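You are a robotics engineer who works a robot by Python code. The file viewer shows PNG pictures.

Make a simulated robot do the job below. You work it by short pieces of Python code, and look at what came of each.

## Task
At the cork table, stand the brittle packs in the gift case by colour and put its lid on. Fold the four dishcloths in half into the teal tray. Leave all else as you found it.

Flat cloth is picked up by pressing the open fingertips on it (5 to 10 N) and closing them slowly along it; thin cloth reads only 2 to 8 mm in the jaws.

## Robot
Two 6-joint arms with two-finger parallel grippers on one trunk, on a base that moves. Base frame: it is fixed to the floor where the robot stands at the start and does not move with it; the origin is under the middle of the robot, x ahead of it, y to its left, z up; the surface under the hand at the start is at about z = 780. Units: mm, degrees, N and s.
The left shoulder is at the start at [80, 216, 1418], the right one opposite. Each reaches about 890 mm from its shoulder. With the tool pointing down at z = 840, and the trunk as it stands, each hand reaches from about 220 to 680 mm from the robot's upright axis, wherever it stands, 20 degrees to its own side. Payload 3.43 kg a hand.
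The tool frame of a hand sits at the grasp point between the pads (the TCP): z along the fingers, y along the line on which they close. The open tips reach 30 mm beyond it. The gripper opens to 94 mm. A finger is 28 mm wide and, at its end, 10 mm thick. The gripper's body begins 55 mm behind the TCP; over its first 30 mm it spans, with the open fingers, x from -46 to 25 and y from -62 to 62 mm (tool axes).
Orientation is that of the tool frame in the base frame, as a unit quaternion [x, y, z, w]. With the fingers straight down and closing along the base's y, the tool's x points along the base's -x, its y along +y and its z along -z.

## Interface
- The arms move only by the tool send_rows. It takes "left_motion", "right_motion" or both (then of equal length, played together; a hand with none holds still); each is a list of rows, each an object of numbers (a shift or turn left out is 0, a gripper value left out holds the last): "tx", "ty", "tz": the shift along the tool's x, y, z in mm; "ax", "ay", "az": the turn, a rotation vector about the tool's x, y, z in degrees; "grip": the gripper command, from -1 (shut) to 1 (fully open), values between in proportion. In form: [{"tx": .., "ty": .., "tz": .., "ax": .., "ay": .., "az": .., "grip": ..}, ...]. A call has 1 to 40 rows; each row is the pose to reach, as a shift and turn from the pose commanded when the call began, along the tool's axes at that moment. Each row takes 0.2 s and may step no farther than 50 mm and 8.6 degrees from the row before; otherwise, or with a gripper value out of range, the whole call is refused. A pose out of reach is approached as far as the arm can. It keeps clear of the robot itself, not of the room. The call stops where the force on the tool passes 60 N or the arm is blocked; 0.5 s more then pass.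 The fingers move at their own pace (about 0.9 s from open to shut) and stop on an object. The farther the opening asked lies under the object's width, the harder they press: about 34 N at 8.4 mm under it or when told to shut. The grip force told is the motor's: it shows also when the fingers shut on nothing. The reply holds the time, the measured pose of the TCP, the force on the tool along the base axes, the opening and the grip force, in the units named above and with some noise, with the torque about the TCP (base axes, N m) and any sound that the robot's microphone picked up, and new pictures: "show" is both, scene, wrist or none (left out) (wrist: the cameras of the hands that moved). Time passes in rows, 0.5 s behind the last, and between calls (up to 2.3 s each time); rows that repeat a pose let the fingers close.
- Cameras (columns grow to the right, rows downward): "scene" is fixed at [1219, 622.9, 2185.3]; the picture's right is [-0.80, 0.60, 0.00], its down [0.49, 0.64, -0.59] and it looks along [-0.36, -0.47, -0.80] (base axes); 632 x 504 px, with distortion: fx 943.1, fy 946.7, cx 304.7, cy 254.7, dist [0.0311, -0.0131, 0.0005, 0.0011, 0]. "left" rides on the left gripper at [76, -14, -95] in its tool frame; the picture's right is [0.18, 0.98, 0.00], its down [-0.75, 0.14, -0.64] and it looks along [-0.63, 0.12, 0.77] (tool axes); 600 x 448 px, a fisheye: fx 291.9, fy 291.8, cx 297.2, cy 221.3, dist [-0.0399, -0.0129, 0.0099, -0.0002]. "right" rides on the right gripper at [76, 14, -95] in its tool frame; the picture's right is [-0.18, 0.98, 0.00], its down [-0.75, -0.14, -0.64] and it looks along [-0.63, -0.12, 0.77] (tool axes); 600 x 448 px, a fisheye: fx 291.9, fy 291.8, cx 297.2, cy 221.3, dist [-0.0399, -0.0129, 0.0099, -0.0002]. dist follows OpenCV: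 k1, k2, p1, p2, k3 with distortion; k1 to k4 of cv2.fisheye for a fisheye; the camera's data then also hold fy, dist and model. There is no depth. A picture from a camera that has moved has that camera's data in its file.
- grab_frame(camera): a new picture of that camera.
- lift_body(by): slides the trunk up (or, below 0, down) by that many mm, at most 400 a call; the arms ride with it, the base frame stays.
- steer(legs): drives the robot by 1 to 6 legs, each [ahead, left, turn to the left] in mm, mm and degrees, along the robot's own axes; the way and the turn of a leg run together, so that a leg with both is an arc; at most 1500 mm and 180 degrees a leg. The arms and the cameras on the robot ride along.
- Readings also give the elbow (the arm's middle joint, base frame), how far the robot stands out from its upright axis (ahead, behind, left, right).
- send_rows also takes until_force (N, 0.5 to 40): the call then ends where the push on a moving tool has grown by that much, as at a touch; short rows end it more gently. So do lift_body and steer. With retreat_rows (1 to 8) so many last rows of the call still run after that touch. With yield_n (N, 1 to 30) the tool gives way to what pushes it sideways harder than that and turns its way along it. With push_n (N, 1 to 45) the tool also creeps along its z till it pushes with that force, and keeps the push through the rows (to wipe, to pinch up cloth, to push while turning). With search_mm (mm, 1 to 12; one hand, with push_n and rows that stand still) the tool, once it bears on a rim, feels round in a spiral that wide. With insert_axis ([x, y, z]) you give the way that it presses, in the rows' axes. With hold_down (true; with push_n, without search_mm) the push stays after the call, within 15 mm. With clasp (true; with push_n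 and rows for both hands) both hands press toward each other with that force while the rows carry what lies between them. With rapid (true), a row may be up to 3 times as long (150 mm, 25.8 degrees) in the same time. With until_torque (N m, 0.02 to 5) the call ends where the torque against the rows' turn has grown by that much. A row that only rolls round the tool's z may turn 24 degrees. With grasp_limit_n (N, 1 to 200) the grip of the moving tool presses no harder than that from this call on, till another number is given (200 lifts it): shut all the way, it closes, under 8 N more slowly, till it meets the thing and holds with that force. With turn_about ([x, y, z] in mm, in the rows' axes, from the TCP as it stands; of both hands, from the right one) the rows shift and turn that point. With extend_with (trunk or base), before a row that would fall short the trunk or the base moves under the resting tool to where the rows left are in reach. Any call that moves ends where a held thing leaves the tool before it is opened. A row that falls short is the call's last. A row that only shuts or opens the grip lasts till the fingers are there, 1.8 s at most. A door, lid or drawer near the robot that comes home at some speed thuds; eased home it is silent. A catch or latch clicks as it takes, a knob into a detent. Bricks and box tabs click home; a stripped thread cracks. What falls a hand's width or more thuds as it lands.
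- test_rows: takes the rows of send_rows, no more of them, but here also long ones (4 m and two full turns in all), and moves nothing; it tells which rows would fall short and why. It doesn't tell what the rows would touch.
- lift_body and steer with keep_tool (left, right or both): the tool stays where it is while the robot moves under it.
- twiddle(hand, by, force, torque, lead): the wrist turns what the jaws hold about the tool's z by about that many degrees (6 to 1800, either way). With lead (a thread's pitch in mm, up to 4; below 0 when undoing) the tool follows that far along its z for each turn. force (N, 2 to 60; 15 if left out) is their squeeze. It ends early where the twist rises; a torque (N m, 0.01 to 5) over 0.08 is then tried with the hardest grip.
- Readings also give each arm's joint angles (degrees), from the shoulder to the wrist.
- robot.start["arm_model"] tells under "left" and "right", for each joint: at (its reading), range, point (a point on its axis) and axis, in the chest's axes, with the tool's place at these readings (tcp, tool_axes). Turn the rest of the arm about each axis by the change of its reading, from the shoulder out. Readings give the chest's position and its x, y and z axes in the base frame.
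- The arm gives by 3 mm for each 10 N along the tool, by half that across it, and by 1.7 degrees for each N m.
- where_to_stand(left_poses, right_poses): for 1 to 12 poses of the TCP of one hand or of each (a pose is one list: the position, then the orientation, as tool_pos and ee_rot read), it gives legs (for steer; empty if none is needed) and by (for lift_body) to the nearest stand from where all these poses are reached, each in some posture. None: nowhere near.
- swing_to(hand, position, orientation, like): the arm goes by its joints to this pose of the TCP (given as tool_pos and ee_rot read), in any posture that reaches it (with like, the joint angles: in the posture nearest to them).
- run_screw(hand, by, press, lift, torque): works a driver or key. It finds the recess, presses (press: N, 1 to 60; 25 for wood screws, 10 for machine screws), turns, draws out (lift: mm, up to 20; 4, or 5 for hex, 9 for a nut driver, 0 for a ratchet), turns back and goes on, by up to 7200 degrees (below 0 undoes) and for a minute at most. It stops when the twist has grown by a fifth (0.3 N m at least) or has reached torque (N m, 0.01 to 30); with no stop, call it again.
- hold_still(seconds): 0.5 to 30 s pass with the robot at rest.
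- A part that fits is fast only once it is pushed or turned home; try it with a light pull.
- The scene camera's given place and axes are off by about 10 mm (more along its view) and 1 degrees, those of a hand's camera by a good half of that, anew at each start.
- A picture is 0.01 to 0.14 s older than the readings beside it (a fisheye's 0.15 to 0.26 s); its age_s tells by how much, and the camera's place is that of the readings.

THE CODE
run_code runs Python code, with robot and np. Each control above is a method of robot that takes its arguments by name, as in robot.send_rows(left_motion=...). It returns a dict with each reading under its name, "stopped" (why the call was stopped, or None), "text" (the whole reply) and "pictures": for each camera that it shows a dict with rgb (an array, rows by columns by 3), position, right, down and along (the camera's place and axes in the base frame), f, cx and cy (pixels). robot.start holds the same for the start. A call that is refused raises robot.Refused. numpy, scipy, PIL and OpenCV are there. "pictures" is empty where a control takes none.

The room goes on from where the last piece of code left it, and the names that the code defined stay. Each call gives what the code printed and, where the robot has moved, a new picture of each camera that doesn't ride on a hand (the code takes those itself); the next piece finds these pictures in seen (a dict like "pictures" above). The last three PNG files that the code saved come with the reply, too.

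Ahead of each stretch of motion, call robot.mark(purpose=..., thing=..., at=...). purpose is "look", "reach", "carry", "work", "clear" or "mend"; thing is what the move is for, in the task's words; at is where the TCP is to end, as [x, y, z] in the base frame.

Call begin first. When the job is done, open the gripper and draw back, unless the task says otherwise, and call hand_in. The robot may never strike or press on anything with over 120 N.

Request:
begin()

```text
The code runs in /workdir/runs/start0.
time: 0.0
left_tool_pos: [507.2, 152.2, 963.1]
left_ee_rot: [0.0, 1.0, 0.0, 0.0]
left_wrist_force: [0.0, 0.0, 0.0]
left_moment: [0.0, 0.0, 0.0]
left_finger_gap: 94.1
left_grasp_force: 0.0
left_joint angles: [-8.4, 14.3, 0.0, 99.2, 0.0, -113.5, 8.4]
left_elbow: [204.0, 197.0, 1076.0]
right_tool_pos: [489.1, -409.6, 939.3]
right_ee_rot: [0.0, 1.0, 0.0, 0.0]
right_wrist_force: [0.0, 0.0, 0.0]
right_moment: [0.0, 0.0, 0.0]
right_finger_gap: 94.1
right_grasp_force: 0.0
right_joint angles: [25.4, 16.6, 0.0, 91.5, 0.0, -108.1, -25.4]
right_elbow: [206.0, -275.0, 1081.0]
trunk travel left (down, up): [-749.0, 91.0]
robot x, y, heading: [1.8, 1.2, 0.1]
stands out: [550.0, 330.0, 300.0, 470.0]
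chest position: [0.3, -0.1, 1417.4]
chest axes: [[1.0, 0.0, -0.0002], [0.0, 1.0, 0.0001], [0.0002, -0.0001, 1.0]]
at 0 s; pictures: scene
```

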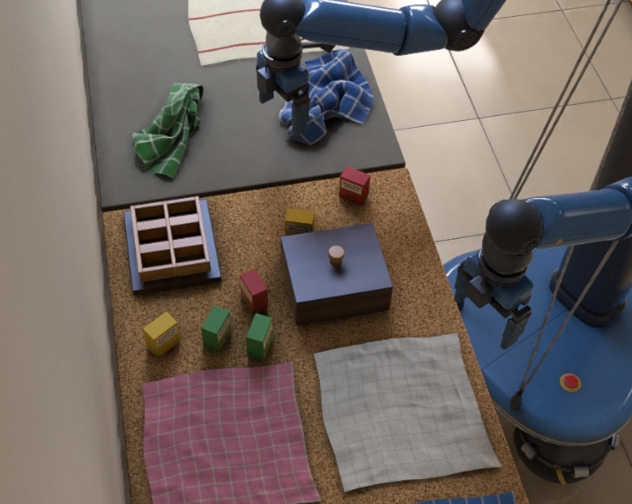

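```python
import numpy as np, cv2
from PIL import Image
print(robot.start.keys())
for k,v in robot.start.items():
    if k not in ('pictures','text'): print(k, v)
def save(p, name, s=2, crop=None):
    im=p['rgb']
    if crop: im=im[crop[1]:crop[3],crop[0]:crop[2]]
    Image.fromarray(im).resize((int(im.shape[1]*s),int(im.shape[0]*s)),Image.LANCZOS).save(name)
P={}
for c in ['scene','left','right']:
    r=robot.grab_frame(camera=c)
    P[c]=r['pictures'][c]
    print({k:v for k,v in P[c].items() if k!='rgb'})
    save(P[c],c+'.png',2)
```

```text
dict_keys(['stopped', 'text', 'time', 'left_tool_pos', 'left_ee_rot', 'left_wrist_force', 'left_moment', 'left_finger_gap', 'left_grasp_force', 'left_joint angles', 'left_elbow', 'right_tool_pos', 'right_ee_rot', 'right_wrist_force', 'right_moment', 'right_finger_gap', 'right_grasp_force', 'right_joint angles', 'right_elbow', 'trunk travel left (down, up)', 'robot x, y, heading', 'stands out', 'chest position', 'chest axes', 'pictures', 'arm_model'])
stopped None
time 0.0
left_tool_pos [507.2, 152.2, 963.1]
left_ee_rot [0.0, 1.0, 0.0, 0.0]
left_wrist_force [0.0, 0.0, 0.0]
left_moment [0.0, 0.0, 0.0]
left_finger_gap 94.1
left_grasp_force 0.0
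left_joint angles [-8.4, 14.3, 0.0, 99.2, 0.0, -113.5, 8.4]
left_elbow [204.0, 197.0, 1076.0]
right_tool_pos [489.1, -409.6, 939.3]
right_ee_rot [0.0, 1.0, 0.0, 0.0]
right_wrist_force [0.0, 0.0, 0.0]
right_moment [0.0, 0.0, 0.0]
right_finger_gap 94.1
right_grasp_force 0.0
right_joint angles [25.4, 16.6, 0.0, 91.5, 0.0, -108.1, -25.4]
right_elbow [206.0, -275.0, 1081.0]
trunk travel left (down, up) [-749.0, 91.0]
robot x, y, heading [1.8, 1.2, 0.1]
stands out [550.0, 330.0, 300.0, 470.0]
chest position [0.3, -0.1, 1417.4]
chest axes [[1.0, 0.0, -0.0002], [0.0, 1.0, 0.0001], [0.0002, -0.0001, 1.0]]
arm_model {'left': {'at': [-8.44, 14.34, 0.0, 99.17, 0.0, -113.5, 8.44], 'range': [[-107.0, 107.0], [-66.0, 124.0], [0.0, 0.0], [2.0, 147.0], [-164.0, 164.0], [-115.0, 115.0], [-172.0, 172.0]], 'point': [[79.7, 215.7, 102.1], [79.7, 215.7, 0.2], [106.3, 211.7, -105.1], [204.0, 197.2, -341.7], [310.8, 181.4, -335.1], [506.6, 152.3, -248.9], [506.7, 152.3, -318.9]], 'axis': [[-0.0002, 0.0001, 1.0], [-0.1468, -0.9892, 0.0], [0.0, 0.0, 0.0], [-0.1468, -0.9892, 0.0], [-0.9069, 0.1346, -0.3992], [-0.1468, -0.9892, 0.0], [-0.0004, 0.0, 1.0]], 'slides': [False, False, False, False, False, False, False], 'tcp': [506.7, 152.3, -453.9], 'tool_axes': [[-1.0, -0.0001, -0.0004], [-0.0001, 1.0, 0.0], [0.0004, 0.0, -1.0]]}, 'right': {'at': [25.37, 16.62, 0.0, 91.54, 0.0, -108.11, -25.37], 'range': [[-107.0, 107.0], [-66.0, 124.0], [0.0, 0.0], [2.0, 147.0], [-164.0, 164.0], [-115.0, 115.0], [-172.0, 172.0]], 'point': [[79.7, -215.5, 102.1], [79.7, -215.6, 0.2], [107.8, -228.9, -103.9], [205.5, -275.2, -336.4], [303.1, -321.5, -339.9], [488.5, -409.4, -272.6], [488.6, -409.4, -342.6]], 'axis': [[0.0002, -0.0001, -1.0], [-0.4284, -0.9036, 0.0], [0.0, 0.0, 0.0], [-0.4284, -0.9036, 0.0], [0.8585, -0.4071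, 0.3118], [-0.4284, -0.9036, -0.0001], [0.0009, -0.0003, -1.0]], 'slides': [False, False, False, False, False, False, False], 'tcp': [488.7, -409.5, -477.6], 'tool_axes': [[-1.0, 0.0, -0.0009], [0.0, 1.0, -0.0003], [0.0009, -0.0003, -1.0]]}}
{'position': array([1219. ,  622.9, 2185.3]), 'right': array([-0.7963,  0.6049,  0.    ]), 'down': array([ 0.4862,  0.6401, -0.5949]), 'along': array([-0.3598, -0.4737, -0.8038]), 'f': 943.1, 'cx': 304.7, 'cy': 254.7, 'fy': 946.7, 'dist': array([ 0.0311, -0.0131,  0.0005,  0.0011,  0.    ]), 'model': 'radial', 'age_s': 0.023}
{'position': array([ 431.6,  137.7, 1058.1]), 'right': array([-1.836e-01,  9.830e-01,  2.000e-04]), 'down': array([0.7542, 0.1407, 0.6414]), 'along': array([ 0.6305,  0.1179, -0.7672]), 'f': 291.9, 'cx': 297.2, 'cy': 221.3, 'fy': 291.8, 'dist': array([-0.0399, -0.0129,  0.0099, -0.0002]), 'model': 'fisheye', 'age_s': 0.224}
{'position': array([ 413.6, -394.3, 1034.2]), 'right': array([ 1.847e-01,  9.828e-01, -5.000e-04]), 'down': array([ 0.7537, -0.1413,  0.6419]), 'along': array([ 0.6308, -0.119 , -0.7668]), 'f': 291.9, 'cx': 297.2, 'cy': 221.3, 'fy': 291.8, 'dist': array([-0.0399, -0.0129,  0.0099, -0.0002]), 'model': 'fisheye', 'age_s': 0.228}
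at 0 s; pictures: scene.png, left.png, right.png
```

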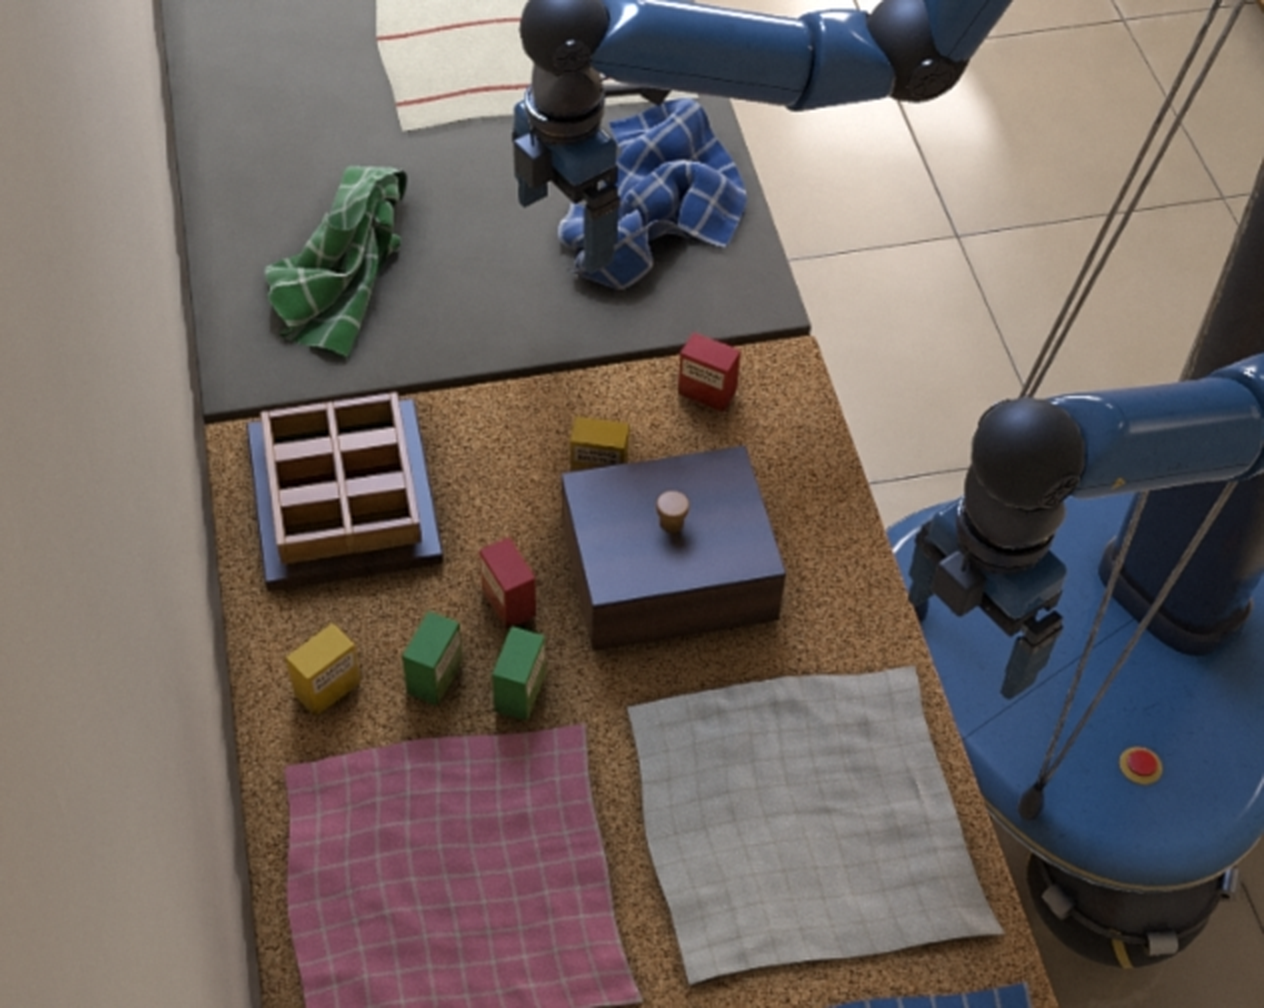

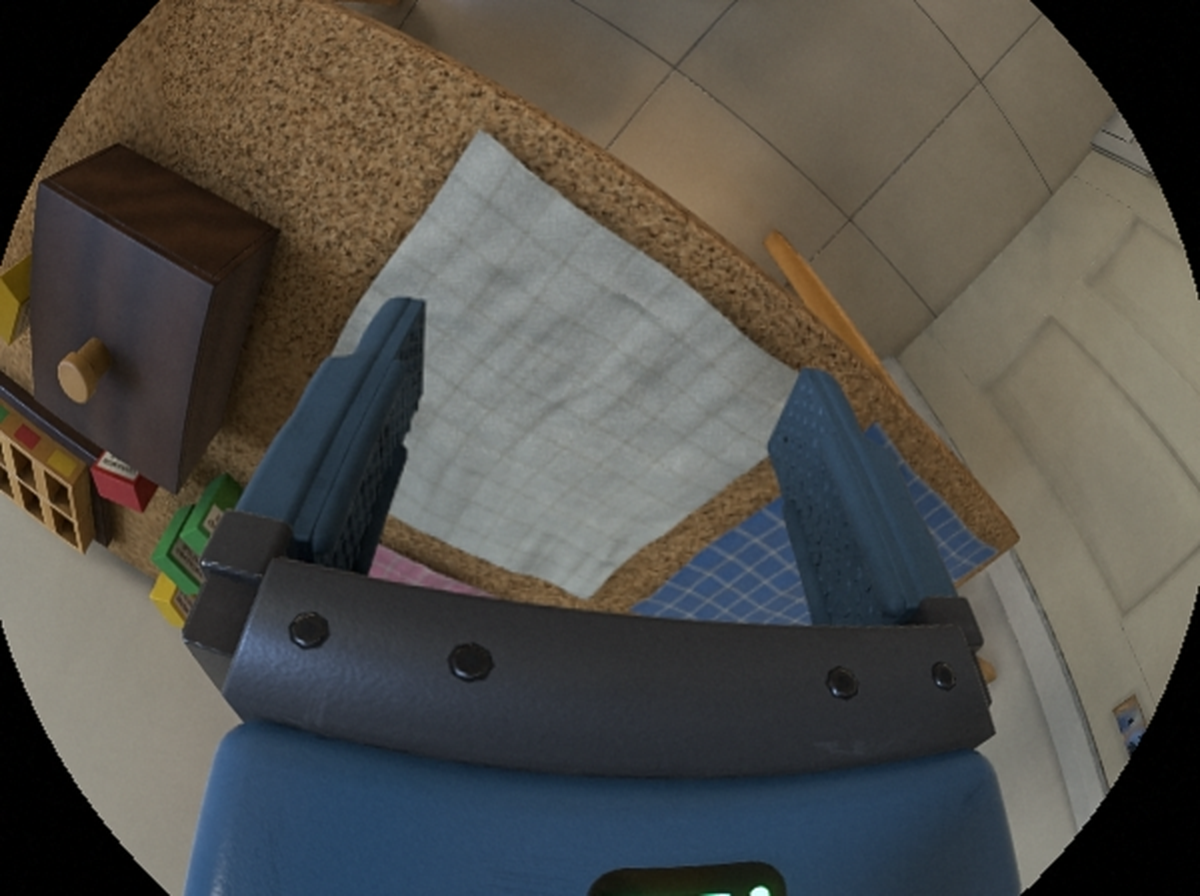

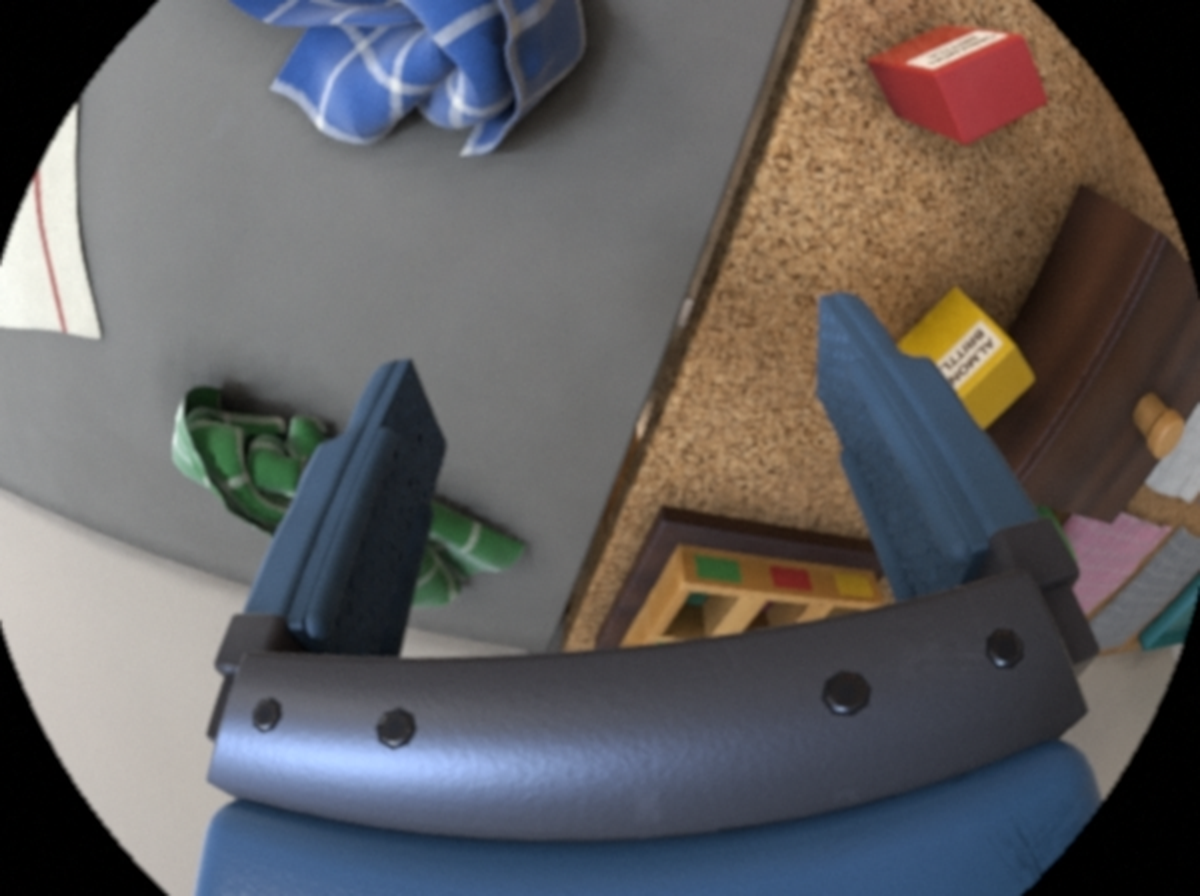

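```python
from scipy.spatial.transform import Rotation as R
def Kof(p): return np.array([[p['f'],0,p['cx']],[0,p.get('fy',p['f']),p['cy']],[0,0,1.]])
def Rof(p): return np.array([p['right'],p['down'],p['along']])
def proj(p,X):
    X=np.atleast_2d(np.array(X,float)); c=(X-p['position'])@Rof(p).T
    if p['model']=='fisheye':
        r=np.hypot(c[:,0],c[:,1]); th=np.arctan2(r,c[:,2]); k=p['dist']
        td=th*(1+k[0]*th**2+k[1]*th**4+k[2]*th**6+k[3]*th**8)
        s=td/np.maximum(r,1e-9)
        uv=np.stack([p['f']*c[:,0]*s+p['cx'],p['fy']*c[:,1]*s+p['cy']],1)
        uv[th>1.35]=-1000
        return uv
    x=c[:,0]/c[:,2];y=c[:,1]/c[:,2];k1,k2,p1,p2,k3=p['dist'];r2=x*x+y*y
    d=1+k1*r2+k2*r2**2+k3*r2**3
    xd=x*d+2*p1*x*y+p2*(r2+2*x*x); yd=y*d+p1*(r2+2*y*y)+2*p2*x*y
    return np.stack([p['f']*xd+p['cx'],p['fy']*yd+p['cy']],1)
def ray(p,uv):
    uv=np.atleast_2d(np.array(uv,float))
    if p['model']=='fisheye':
        x=(uv[:,0]-p['cx'])/p['f'];y=(uv[:,1]-p['cy'])/p['fy'];td=np.hypot(x,y);th=td.copy();k=p['dist']
        for i in range(20):
            f=th*(1+k[0]*th**2+k[1]*th**4+k[2]*th**6+k[3]*th**8)-td
            df=1+3*k[0]*th**2+5*k[1]*th**4+7*k[2]*th**6+9*k[3]*th**8
            th-=f/df
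        s=np.sin(th)/np.maximum(td,1e-9)
        c=np.stack([x*s,y*s,np.cos(th)],1)
    else:
        n=cv2.undistortPoints(uv.reshape(-1,1,2),Kof(p),np.array(p['dist'])).reshape(-1,2)
        c=np.c_[n,np.ones(len(n))]; c/=np.linalg.norm(c,axis=1)[:,None]
    return c@Rof(p)
def onz(p,uv,z):
    d=ray(p,uv); t=(z-p['position'][2])/d[:,2]
    return p['position']+d*t[:,None]
def tri(obs):
    A=np.zeros((3,3));b=np.zeros(3)
    for p,uv in obs:
        d=ray(p,uv)[0];M=np.eye(3)-np.outer(d,d);A+=M;b+=M@p['position']
    X=np.linalg.solve(A,b)
    return X,[float(np.linalg.norm(np.cross(X-p['position'],ray(p,uv)[0]))) for p,uv in obs]
def ortho(p,z,xr,yr,s=1,name=None,grid=100):
    # picture: up=+x, left=+y
    xs=np.arange(xr[1],xr[0],-1/s); ys=np.arange(yr[1],yr[0],-1/s)
    Y,X=np.meshgrid(ys,xs)
    uv=proj(p,np.stack([X.ravel(),Y.ravel(),np.full(X.size,z)],1)).astype(np.float32)
    im=cv2.remap(p['rgb'],uv[:,0].reshape(X.shape),uv[:,1].reshape(X.shape),cv2.INTER_CUBIC)
    im=np.ascontiguousarray(im)
    if grid:
        for x in np.arange(np.ceil(xr[0]/grid)*grid,xr[1],grid):
            r=int(round((xr[1]-x)*s)); 
            ov=im.copy();cv2.line(ov,(0,r),(im.shape[1],r),(0,255,255),1);im=cv2.addWeighted(ov,.35,im,.65,0);cv2.putText(im,str(int(x)),(2,r-2),0,.4,(255,255,0),1)
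        for y in np.arange(np.ceil(yr[0]/grid)*grid,yr[1],grid):
            c=int(round((yr[1]-y)*s)); ov=im.copy();cv2.line(ov,(c,0),(c,im.shape[0]),(0,255,255),1);im=cv2.addWeighted(ov,.35,im,.65,0);cv2.putText(im,str(int(y)),(c+2,12),0,.4,(255,255,0),1)
    if name: Image.fromarray(im).save(name)
    return im
P0=dict(P)
ortho(P['scene'],780,(100,1300),(-900,700),0.8,'o1.png')
ortho(P['left'],780,(100,1300),(-500,1100),0.8,'o2.png')
ortho(P['right'],780,(100,1300),(-900,700),0.8,'o3.png')
```

```text
at 0 s; pictures: o1.png, o2.png, o3.png
```

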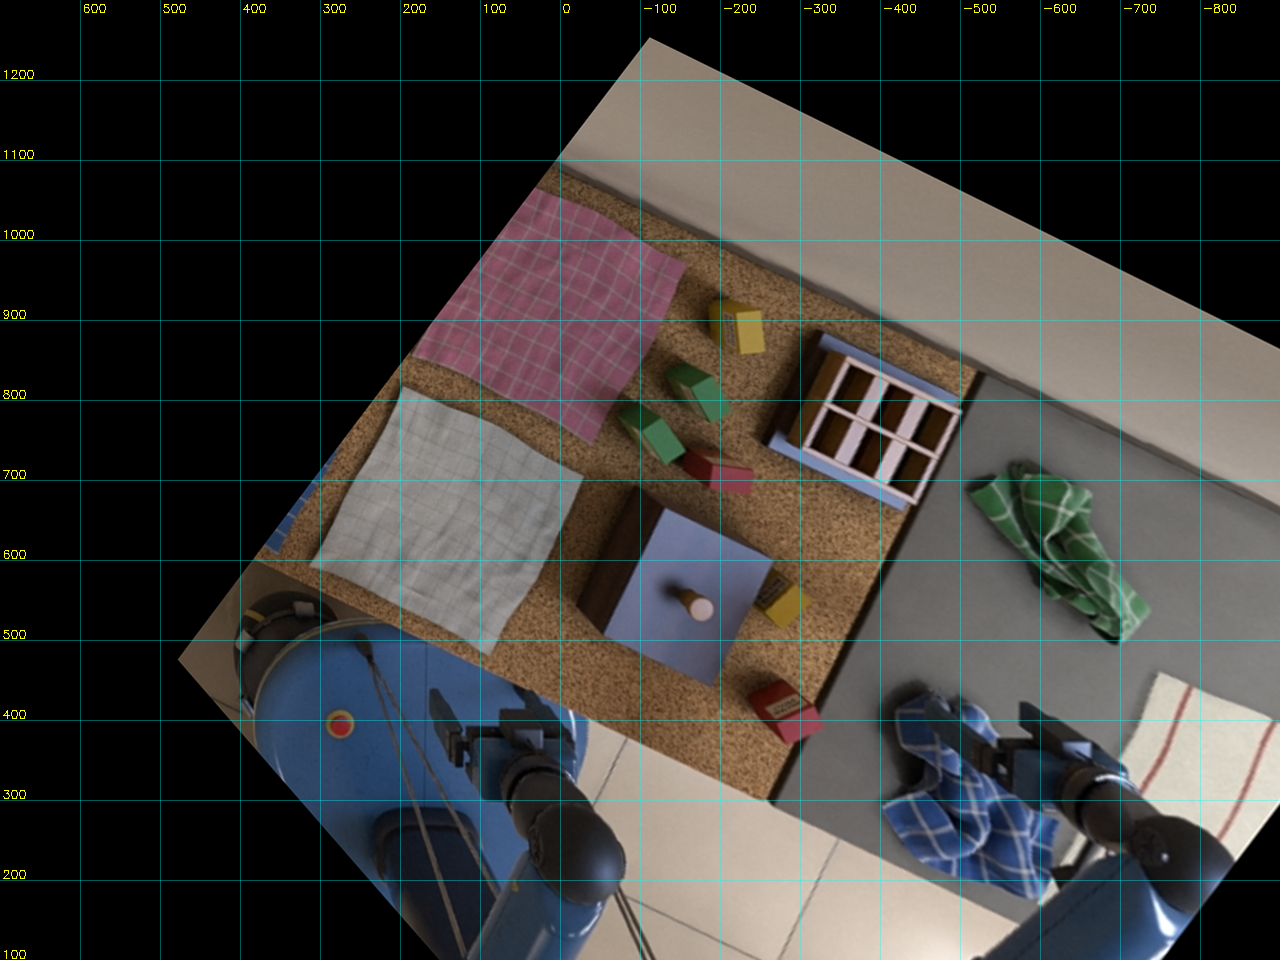

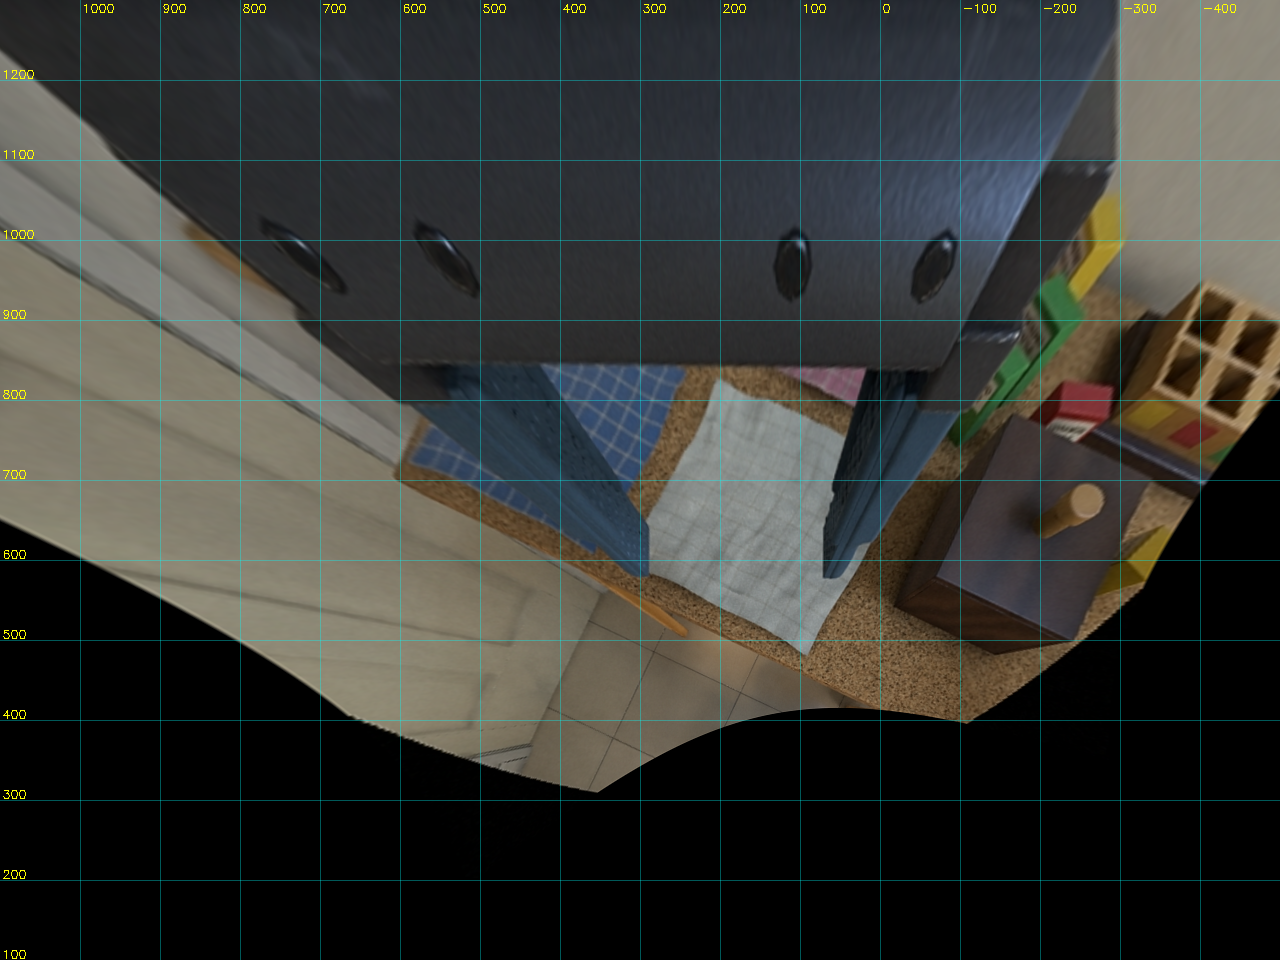

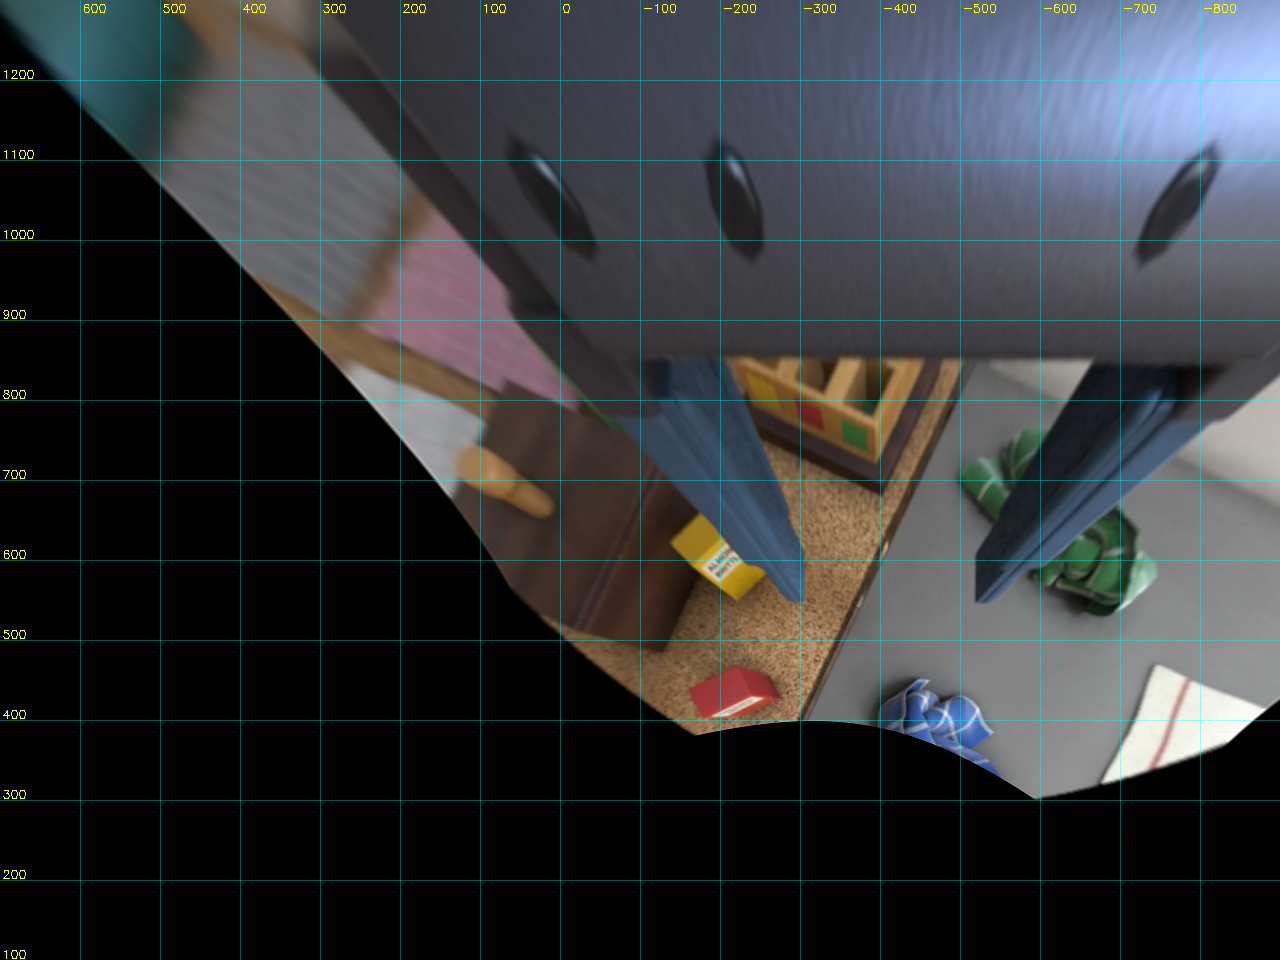

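```python
def zoom(p,crop,s,name,step=10):
    im=p['rgb'][crop[1]:crop[3],crop[0]:crop[2]]
    im=cv2.resize(im,None,fx=s,fy=s,interpolation=cv2.INTER_CUBIC)
    im=np.ascontiguousarray(im)
    for u in range((crop[0]//step+1)*step,crop[2],step):
        c=int((u-crop[0]+.5)*s); cv2.line(im,(c,0),(c,8),(0,255,255),1)
        if u%(2*step)==0: cv2.putText(im,str(u),(c-12,22),0,.45,(0,255,255),1)
    for v in range((crop[1]//step+1)*step,crop[3],step):
        r=int((v-crop[1]+.5)*s); cv2.line(im,(0,r),(8,r),(0,255,255),1)
        if v%(2*step)==0: cv2.putText(im,str(v),(10,r+4),0,.45,(0,255,255),1)
    Image.fromarray(im).save(name)
def avgframe(c,n=6):
    ps=[robot.grab_frame(camera=c)['pictures'][c] for i in range(n)]
    p=dict(ps[-1]); p['rgb']=np.clip(np.mean([q['rgb'].astype(float) for q in ps],0)+.5,0,255).astype(np.uint8)
    p['position']=np.mean([q['position'] for q in ps],0)
    return p
S0=avgframe('scene'); L0=avgframe('left'); R0=avgframe('right')
zoom(S0,(110,180,290,370),6,'a.png')
zoom(S0,(230,155,410,335),6,'b.png')
zoom(R0,(280,0,600,340),3.5,'c.png',20)
```

```text
at 0 s; pictures: a.png, b.png, c.png
```

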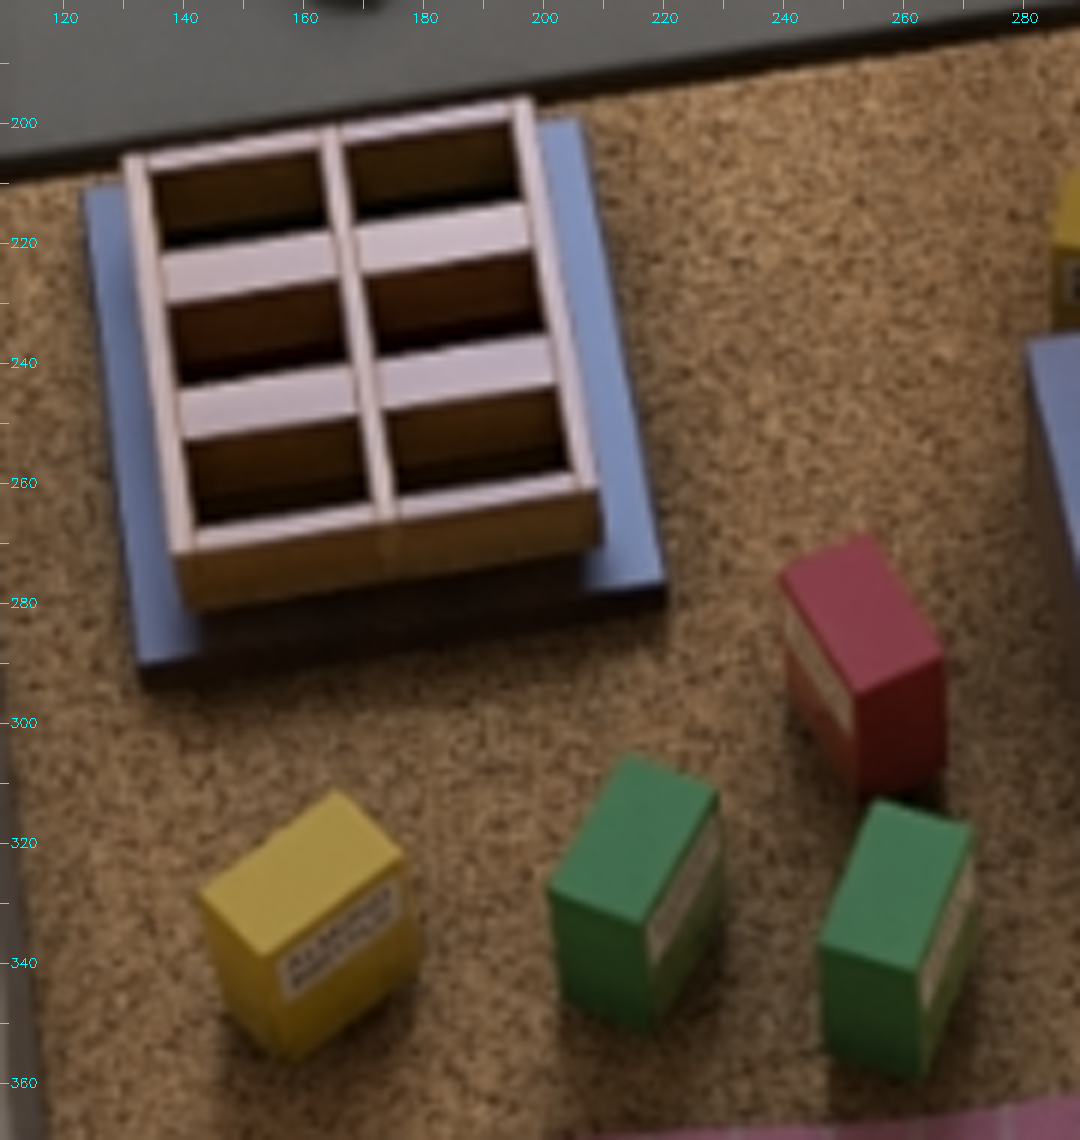

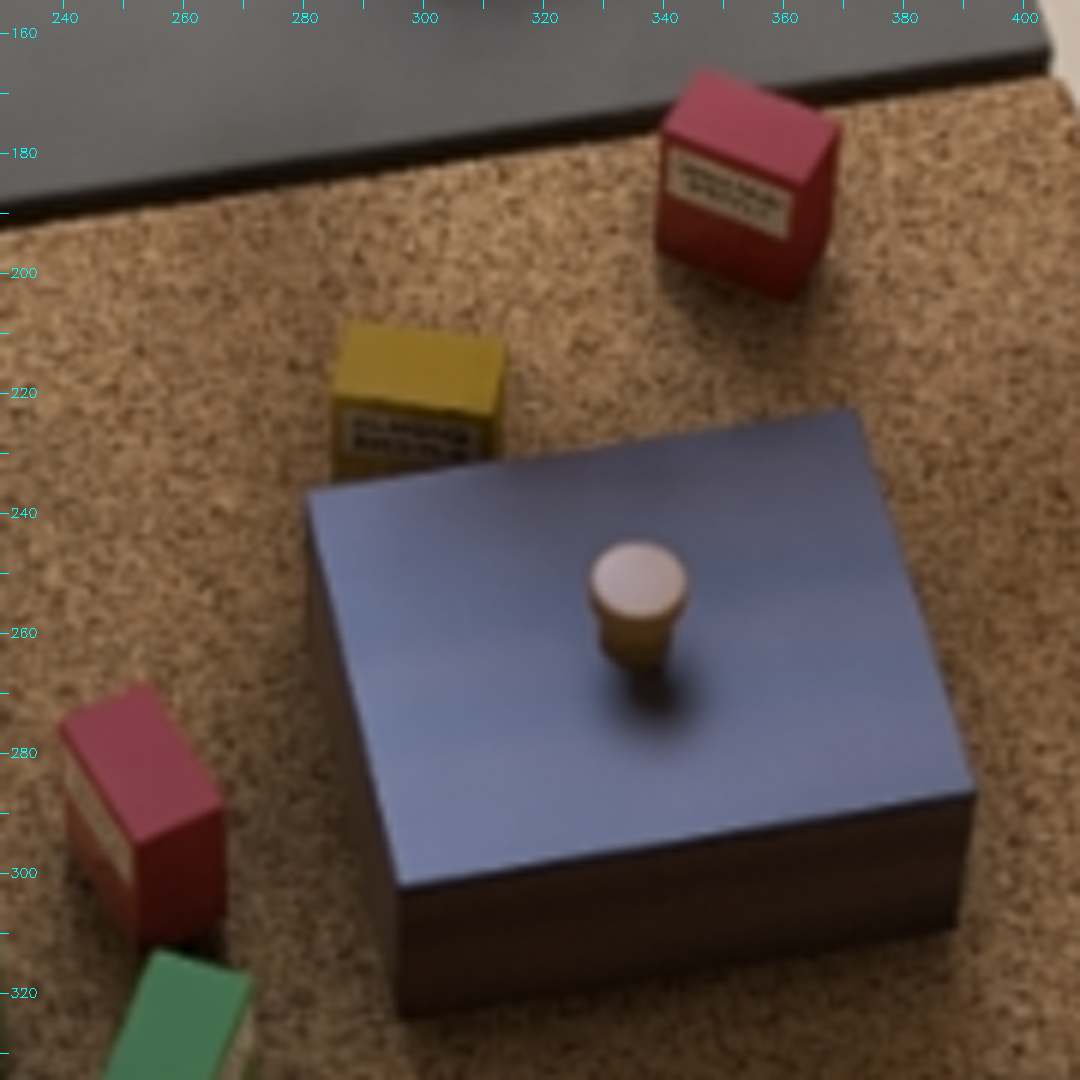

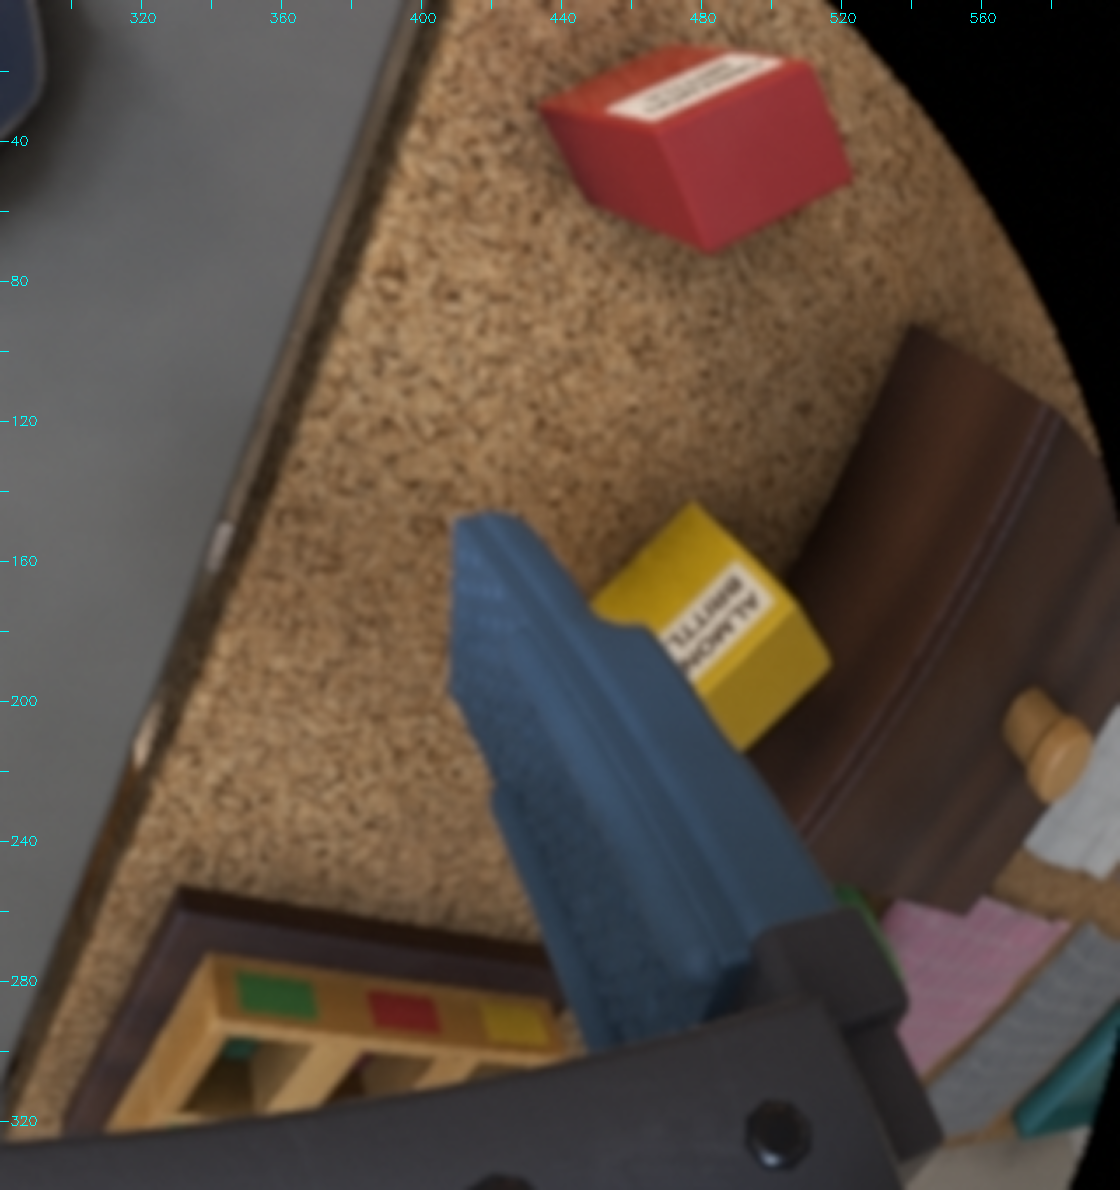

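```python
np.set_printoptions(precision=1,suppress=True,linewidth=160)
def za(x,y): return (x/6+110-.5,y/6+180-.5)
def zb(x,y): return (x/6+230-.5,y/6+155-.5)
def zc(x,y): return (x/3.5+280-.5,y/3.5-.5)
pairs={'red2 a':(zb(662,130),zc(853,180)),'red2 b':(zb(706,66),zc(710,254)),'red2 c':(zb(842,124),zc(658,124)),'red2 d':(zb(800,184),zc(808,62)),
'plate fr':(za(580,118),zc(180,905)),'rim fr':(za(531,96),zc(215,1020)),'lid fr':(zb(856,406),zc(1063,413)),'knob':(zb(639,579),zc(1068,765)),'lid bl':(zb(400,887),zc(965,915))}
for k,(a,b) in pairs.items():
    print(k,tri([(S0,a),(R0,b)]))
zoom(L0,(0,50,160,330),4,'a.png')
ortho(S0,300,(-500,500),(-500,500),1,'b.png')
zoom(R0,(520,230,600,340),10,'c.png')
```

```text
red2 a (array([ 447.7, -253.4,  868.1]), [20.213907624814844, 20.214464447734304])
red2 b (array([ 445.3, -274.3,  865. ]), [6.052319791321581, 6.053516512950526])
red2 c (array([ 414. , -256.9,  827.5]), [15.75072504276062, 15.751438006118347])
red2 d (array([ 416.8, -233.5,  836.4]), [12.381959574604249, 12.382711774292803])
plate fr (array([ 669.7, -405.1,  803.2]), [4.061862559549875, 4.063181050805033])
rim fr (array([ 690.6, -397.4,  836.9]), [3.1378586399033868, 3.1393700121019767])
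lid fr (array([ 483.6, -140.6,  862. ]), [3.1903500558463183, 3.192218898932241])
knob (array([ 588.3, -112.9,  889.3]), [3.52033819476026, 3.521710954245178])
lid bl (array([695.3, -84.1, 861.8]), [3.7733351346958974, 3.7743560959116387])
at 0 s; pictures: a.png, b.png, c.png
```

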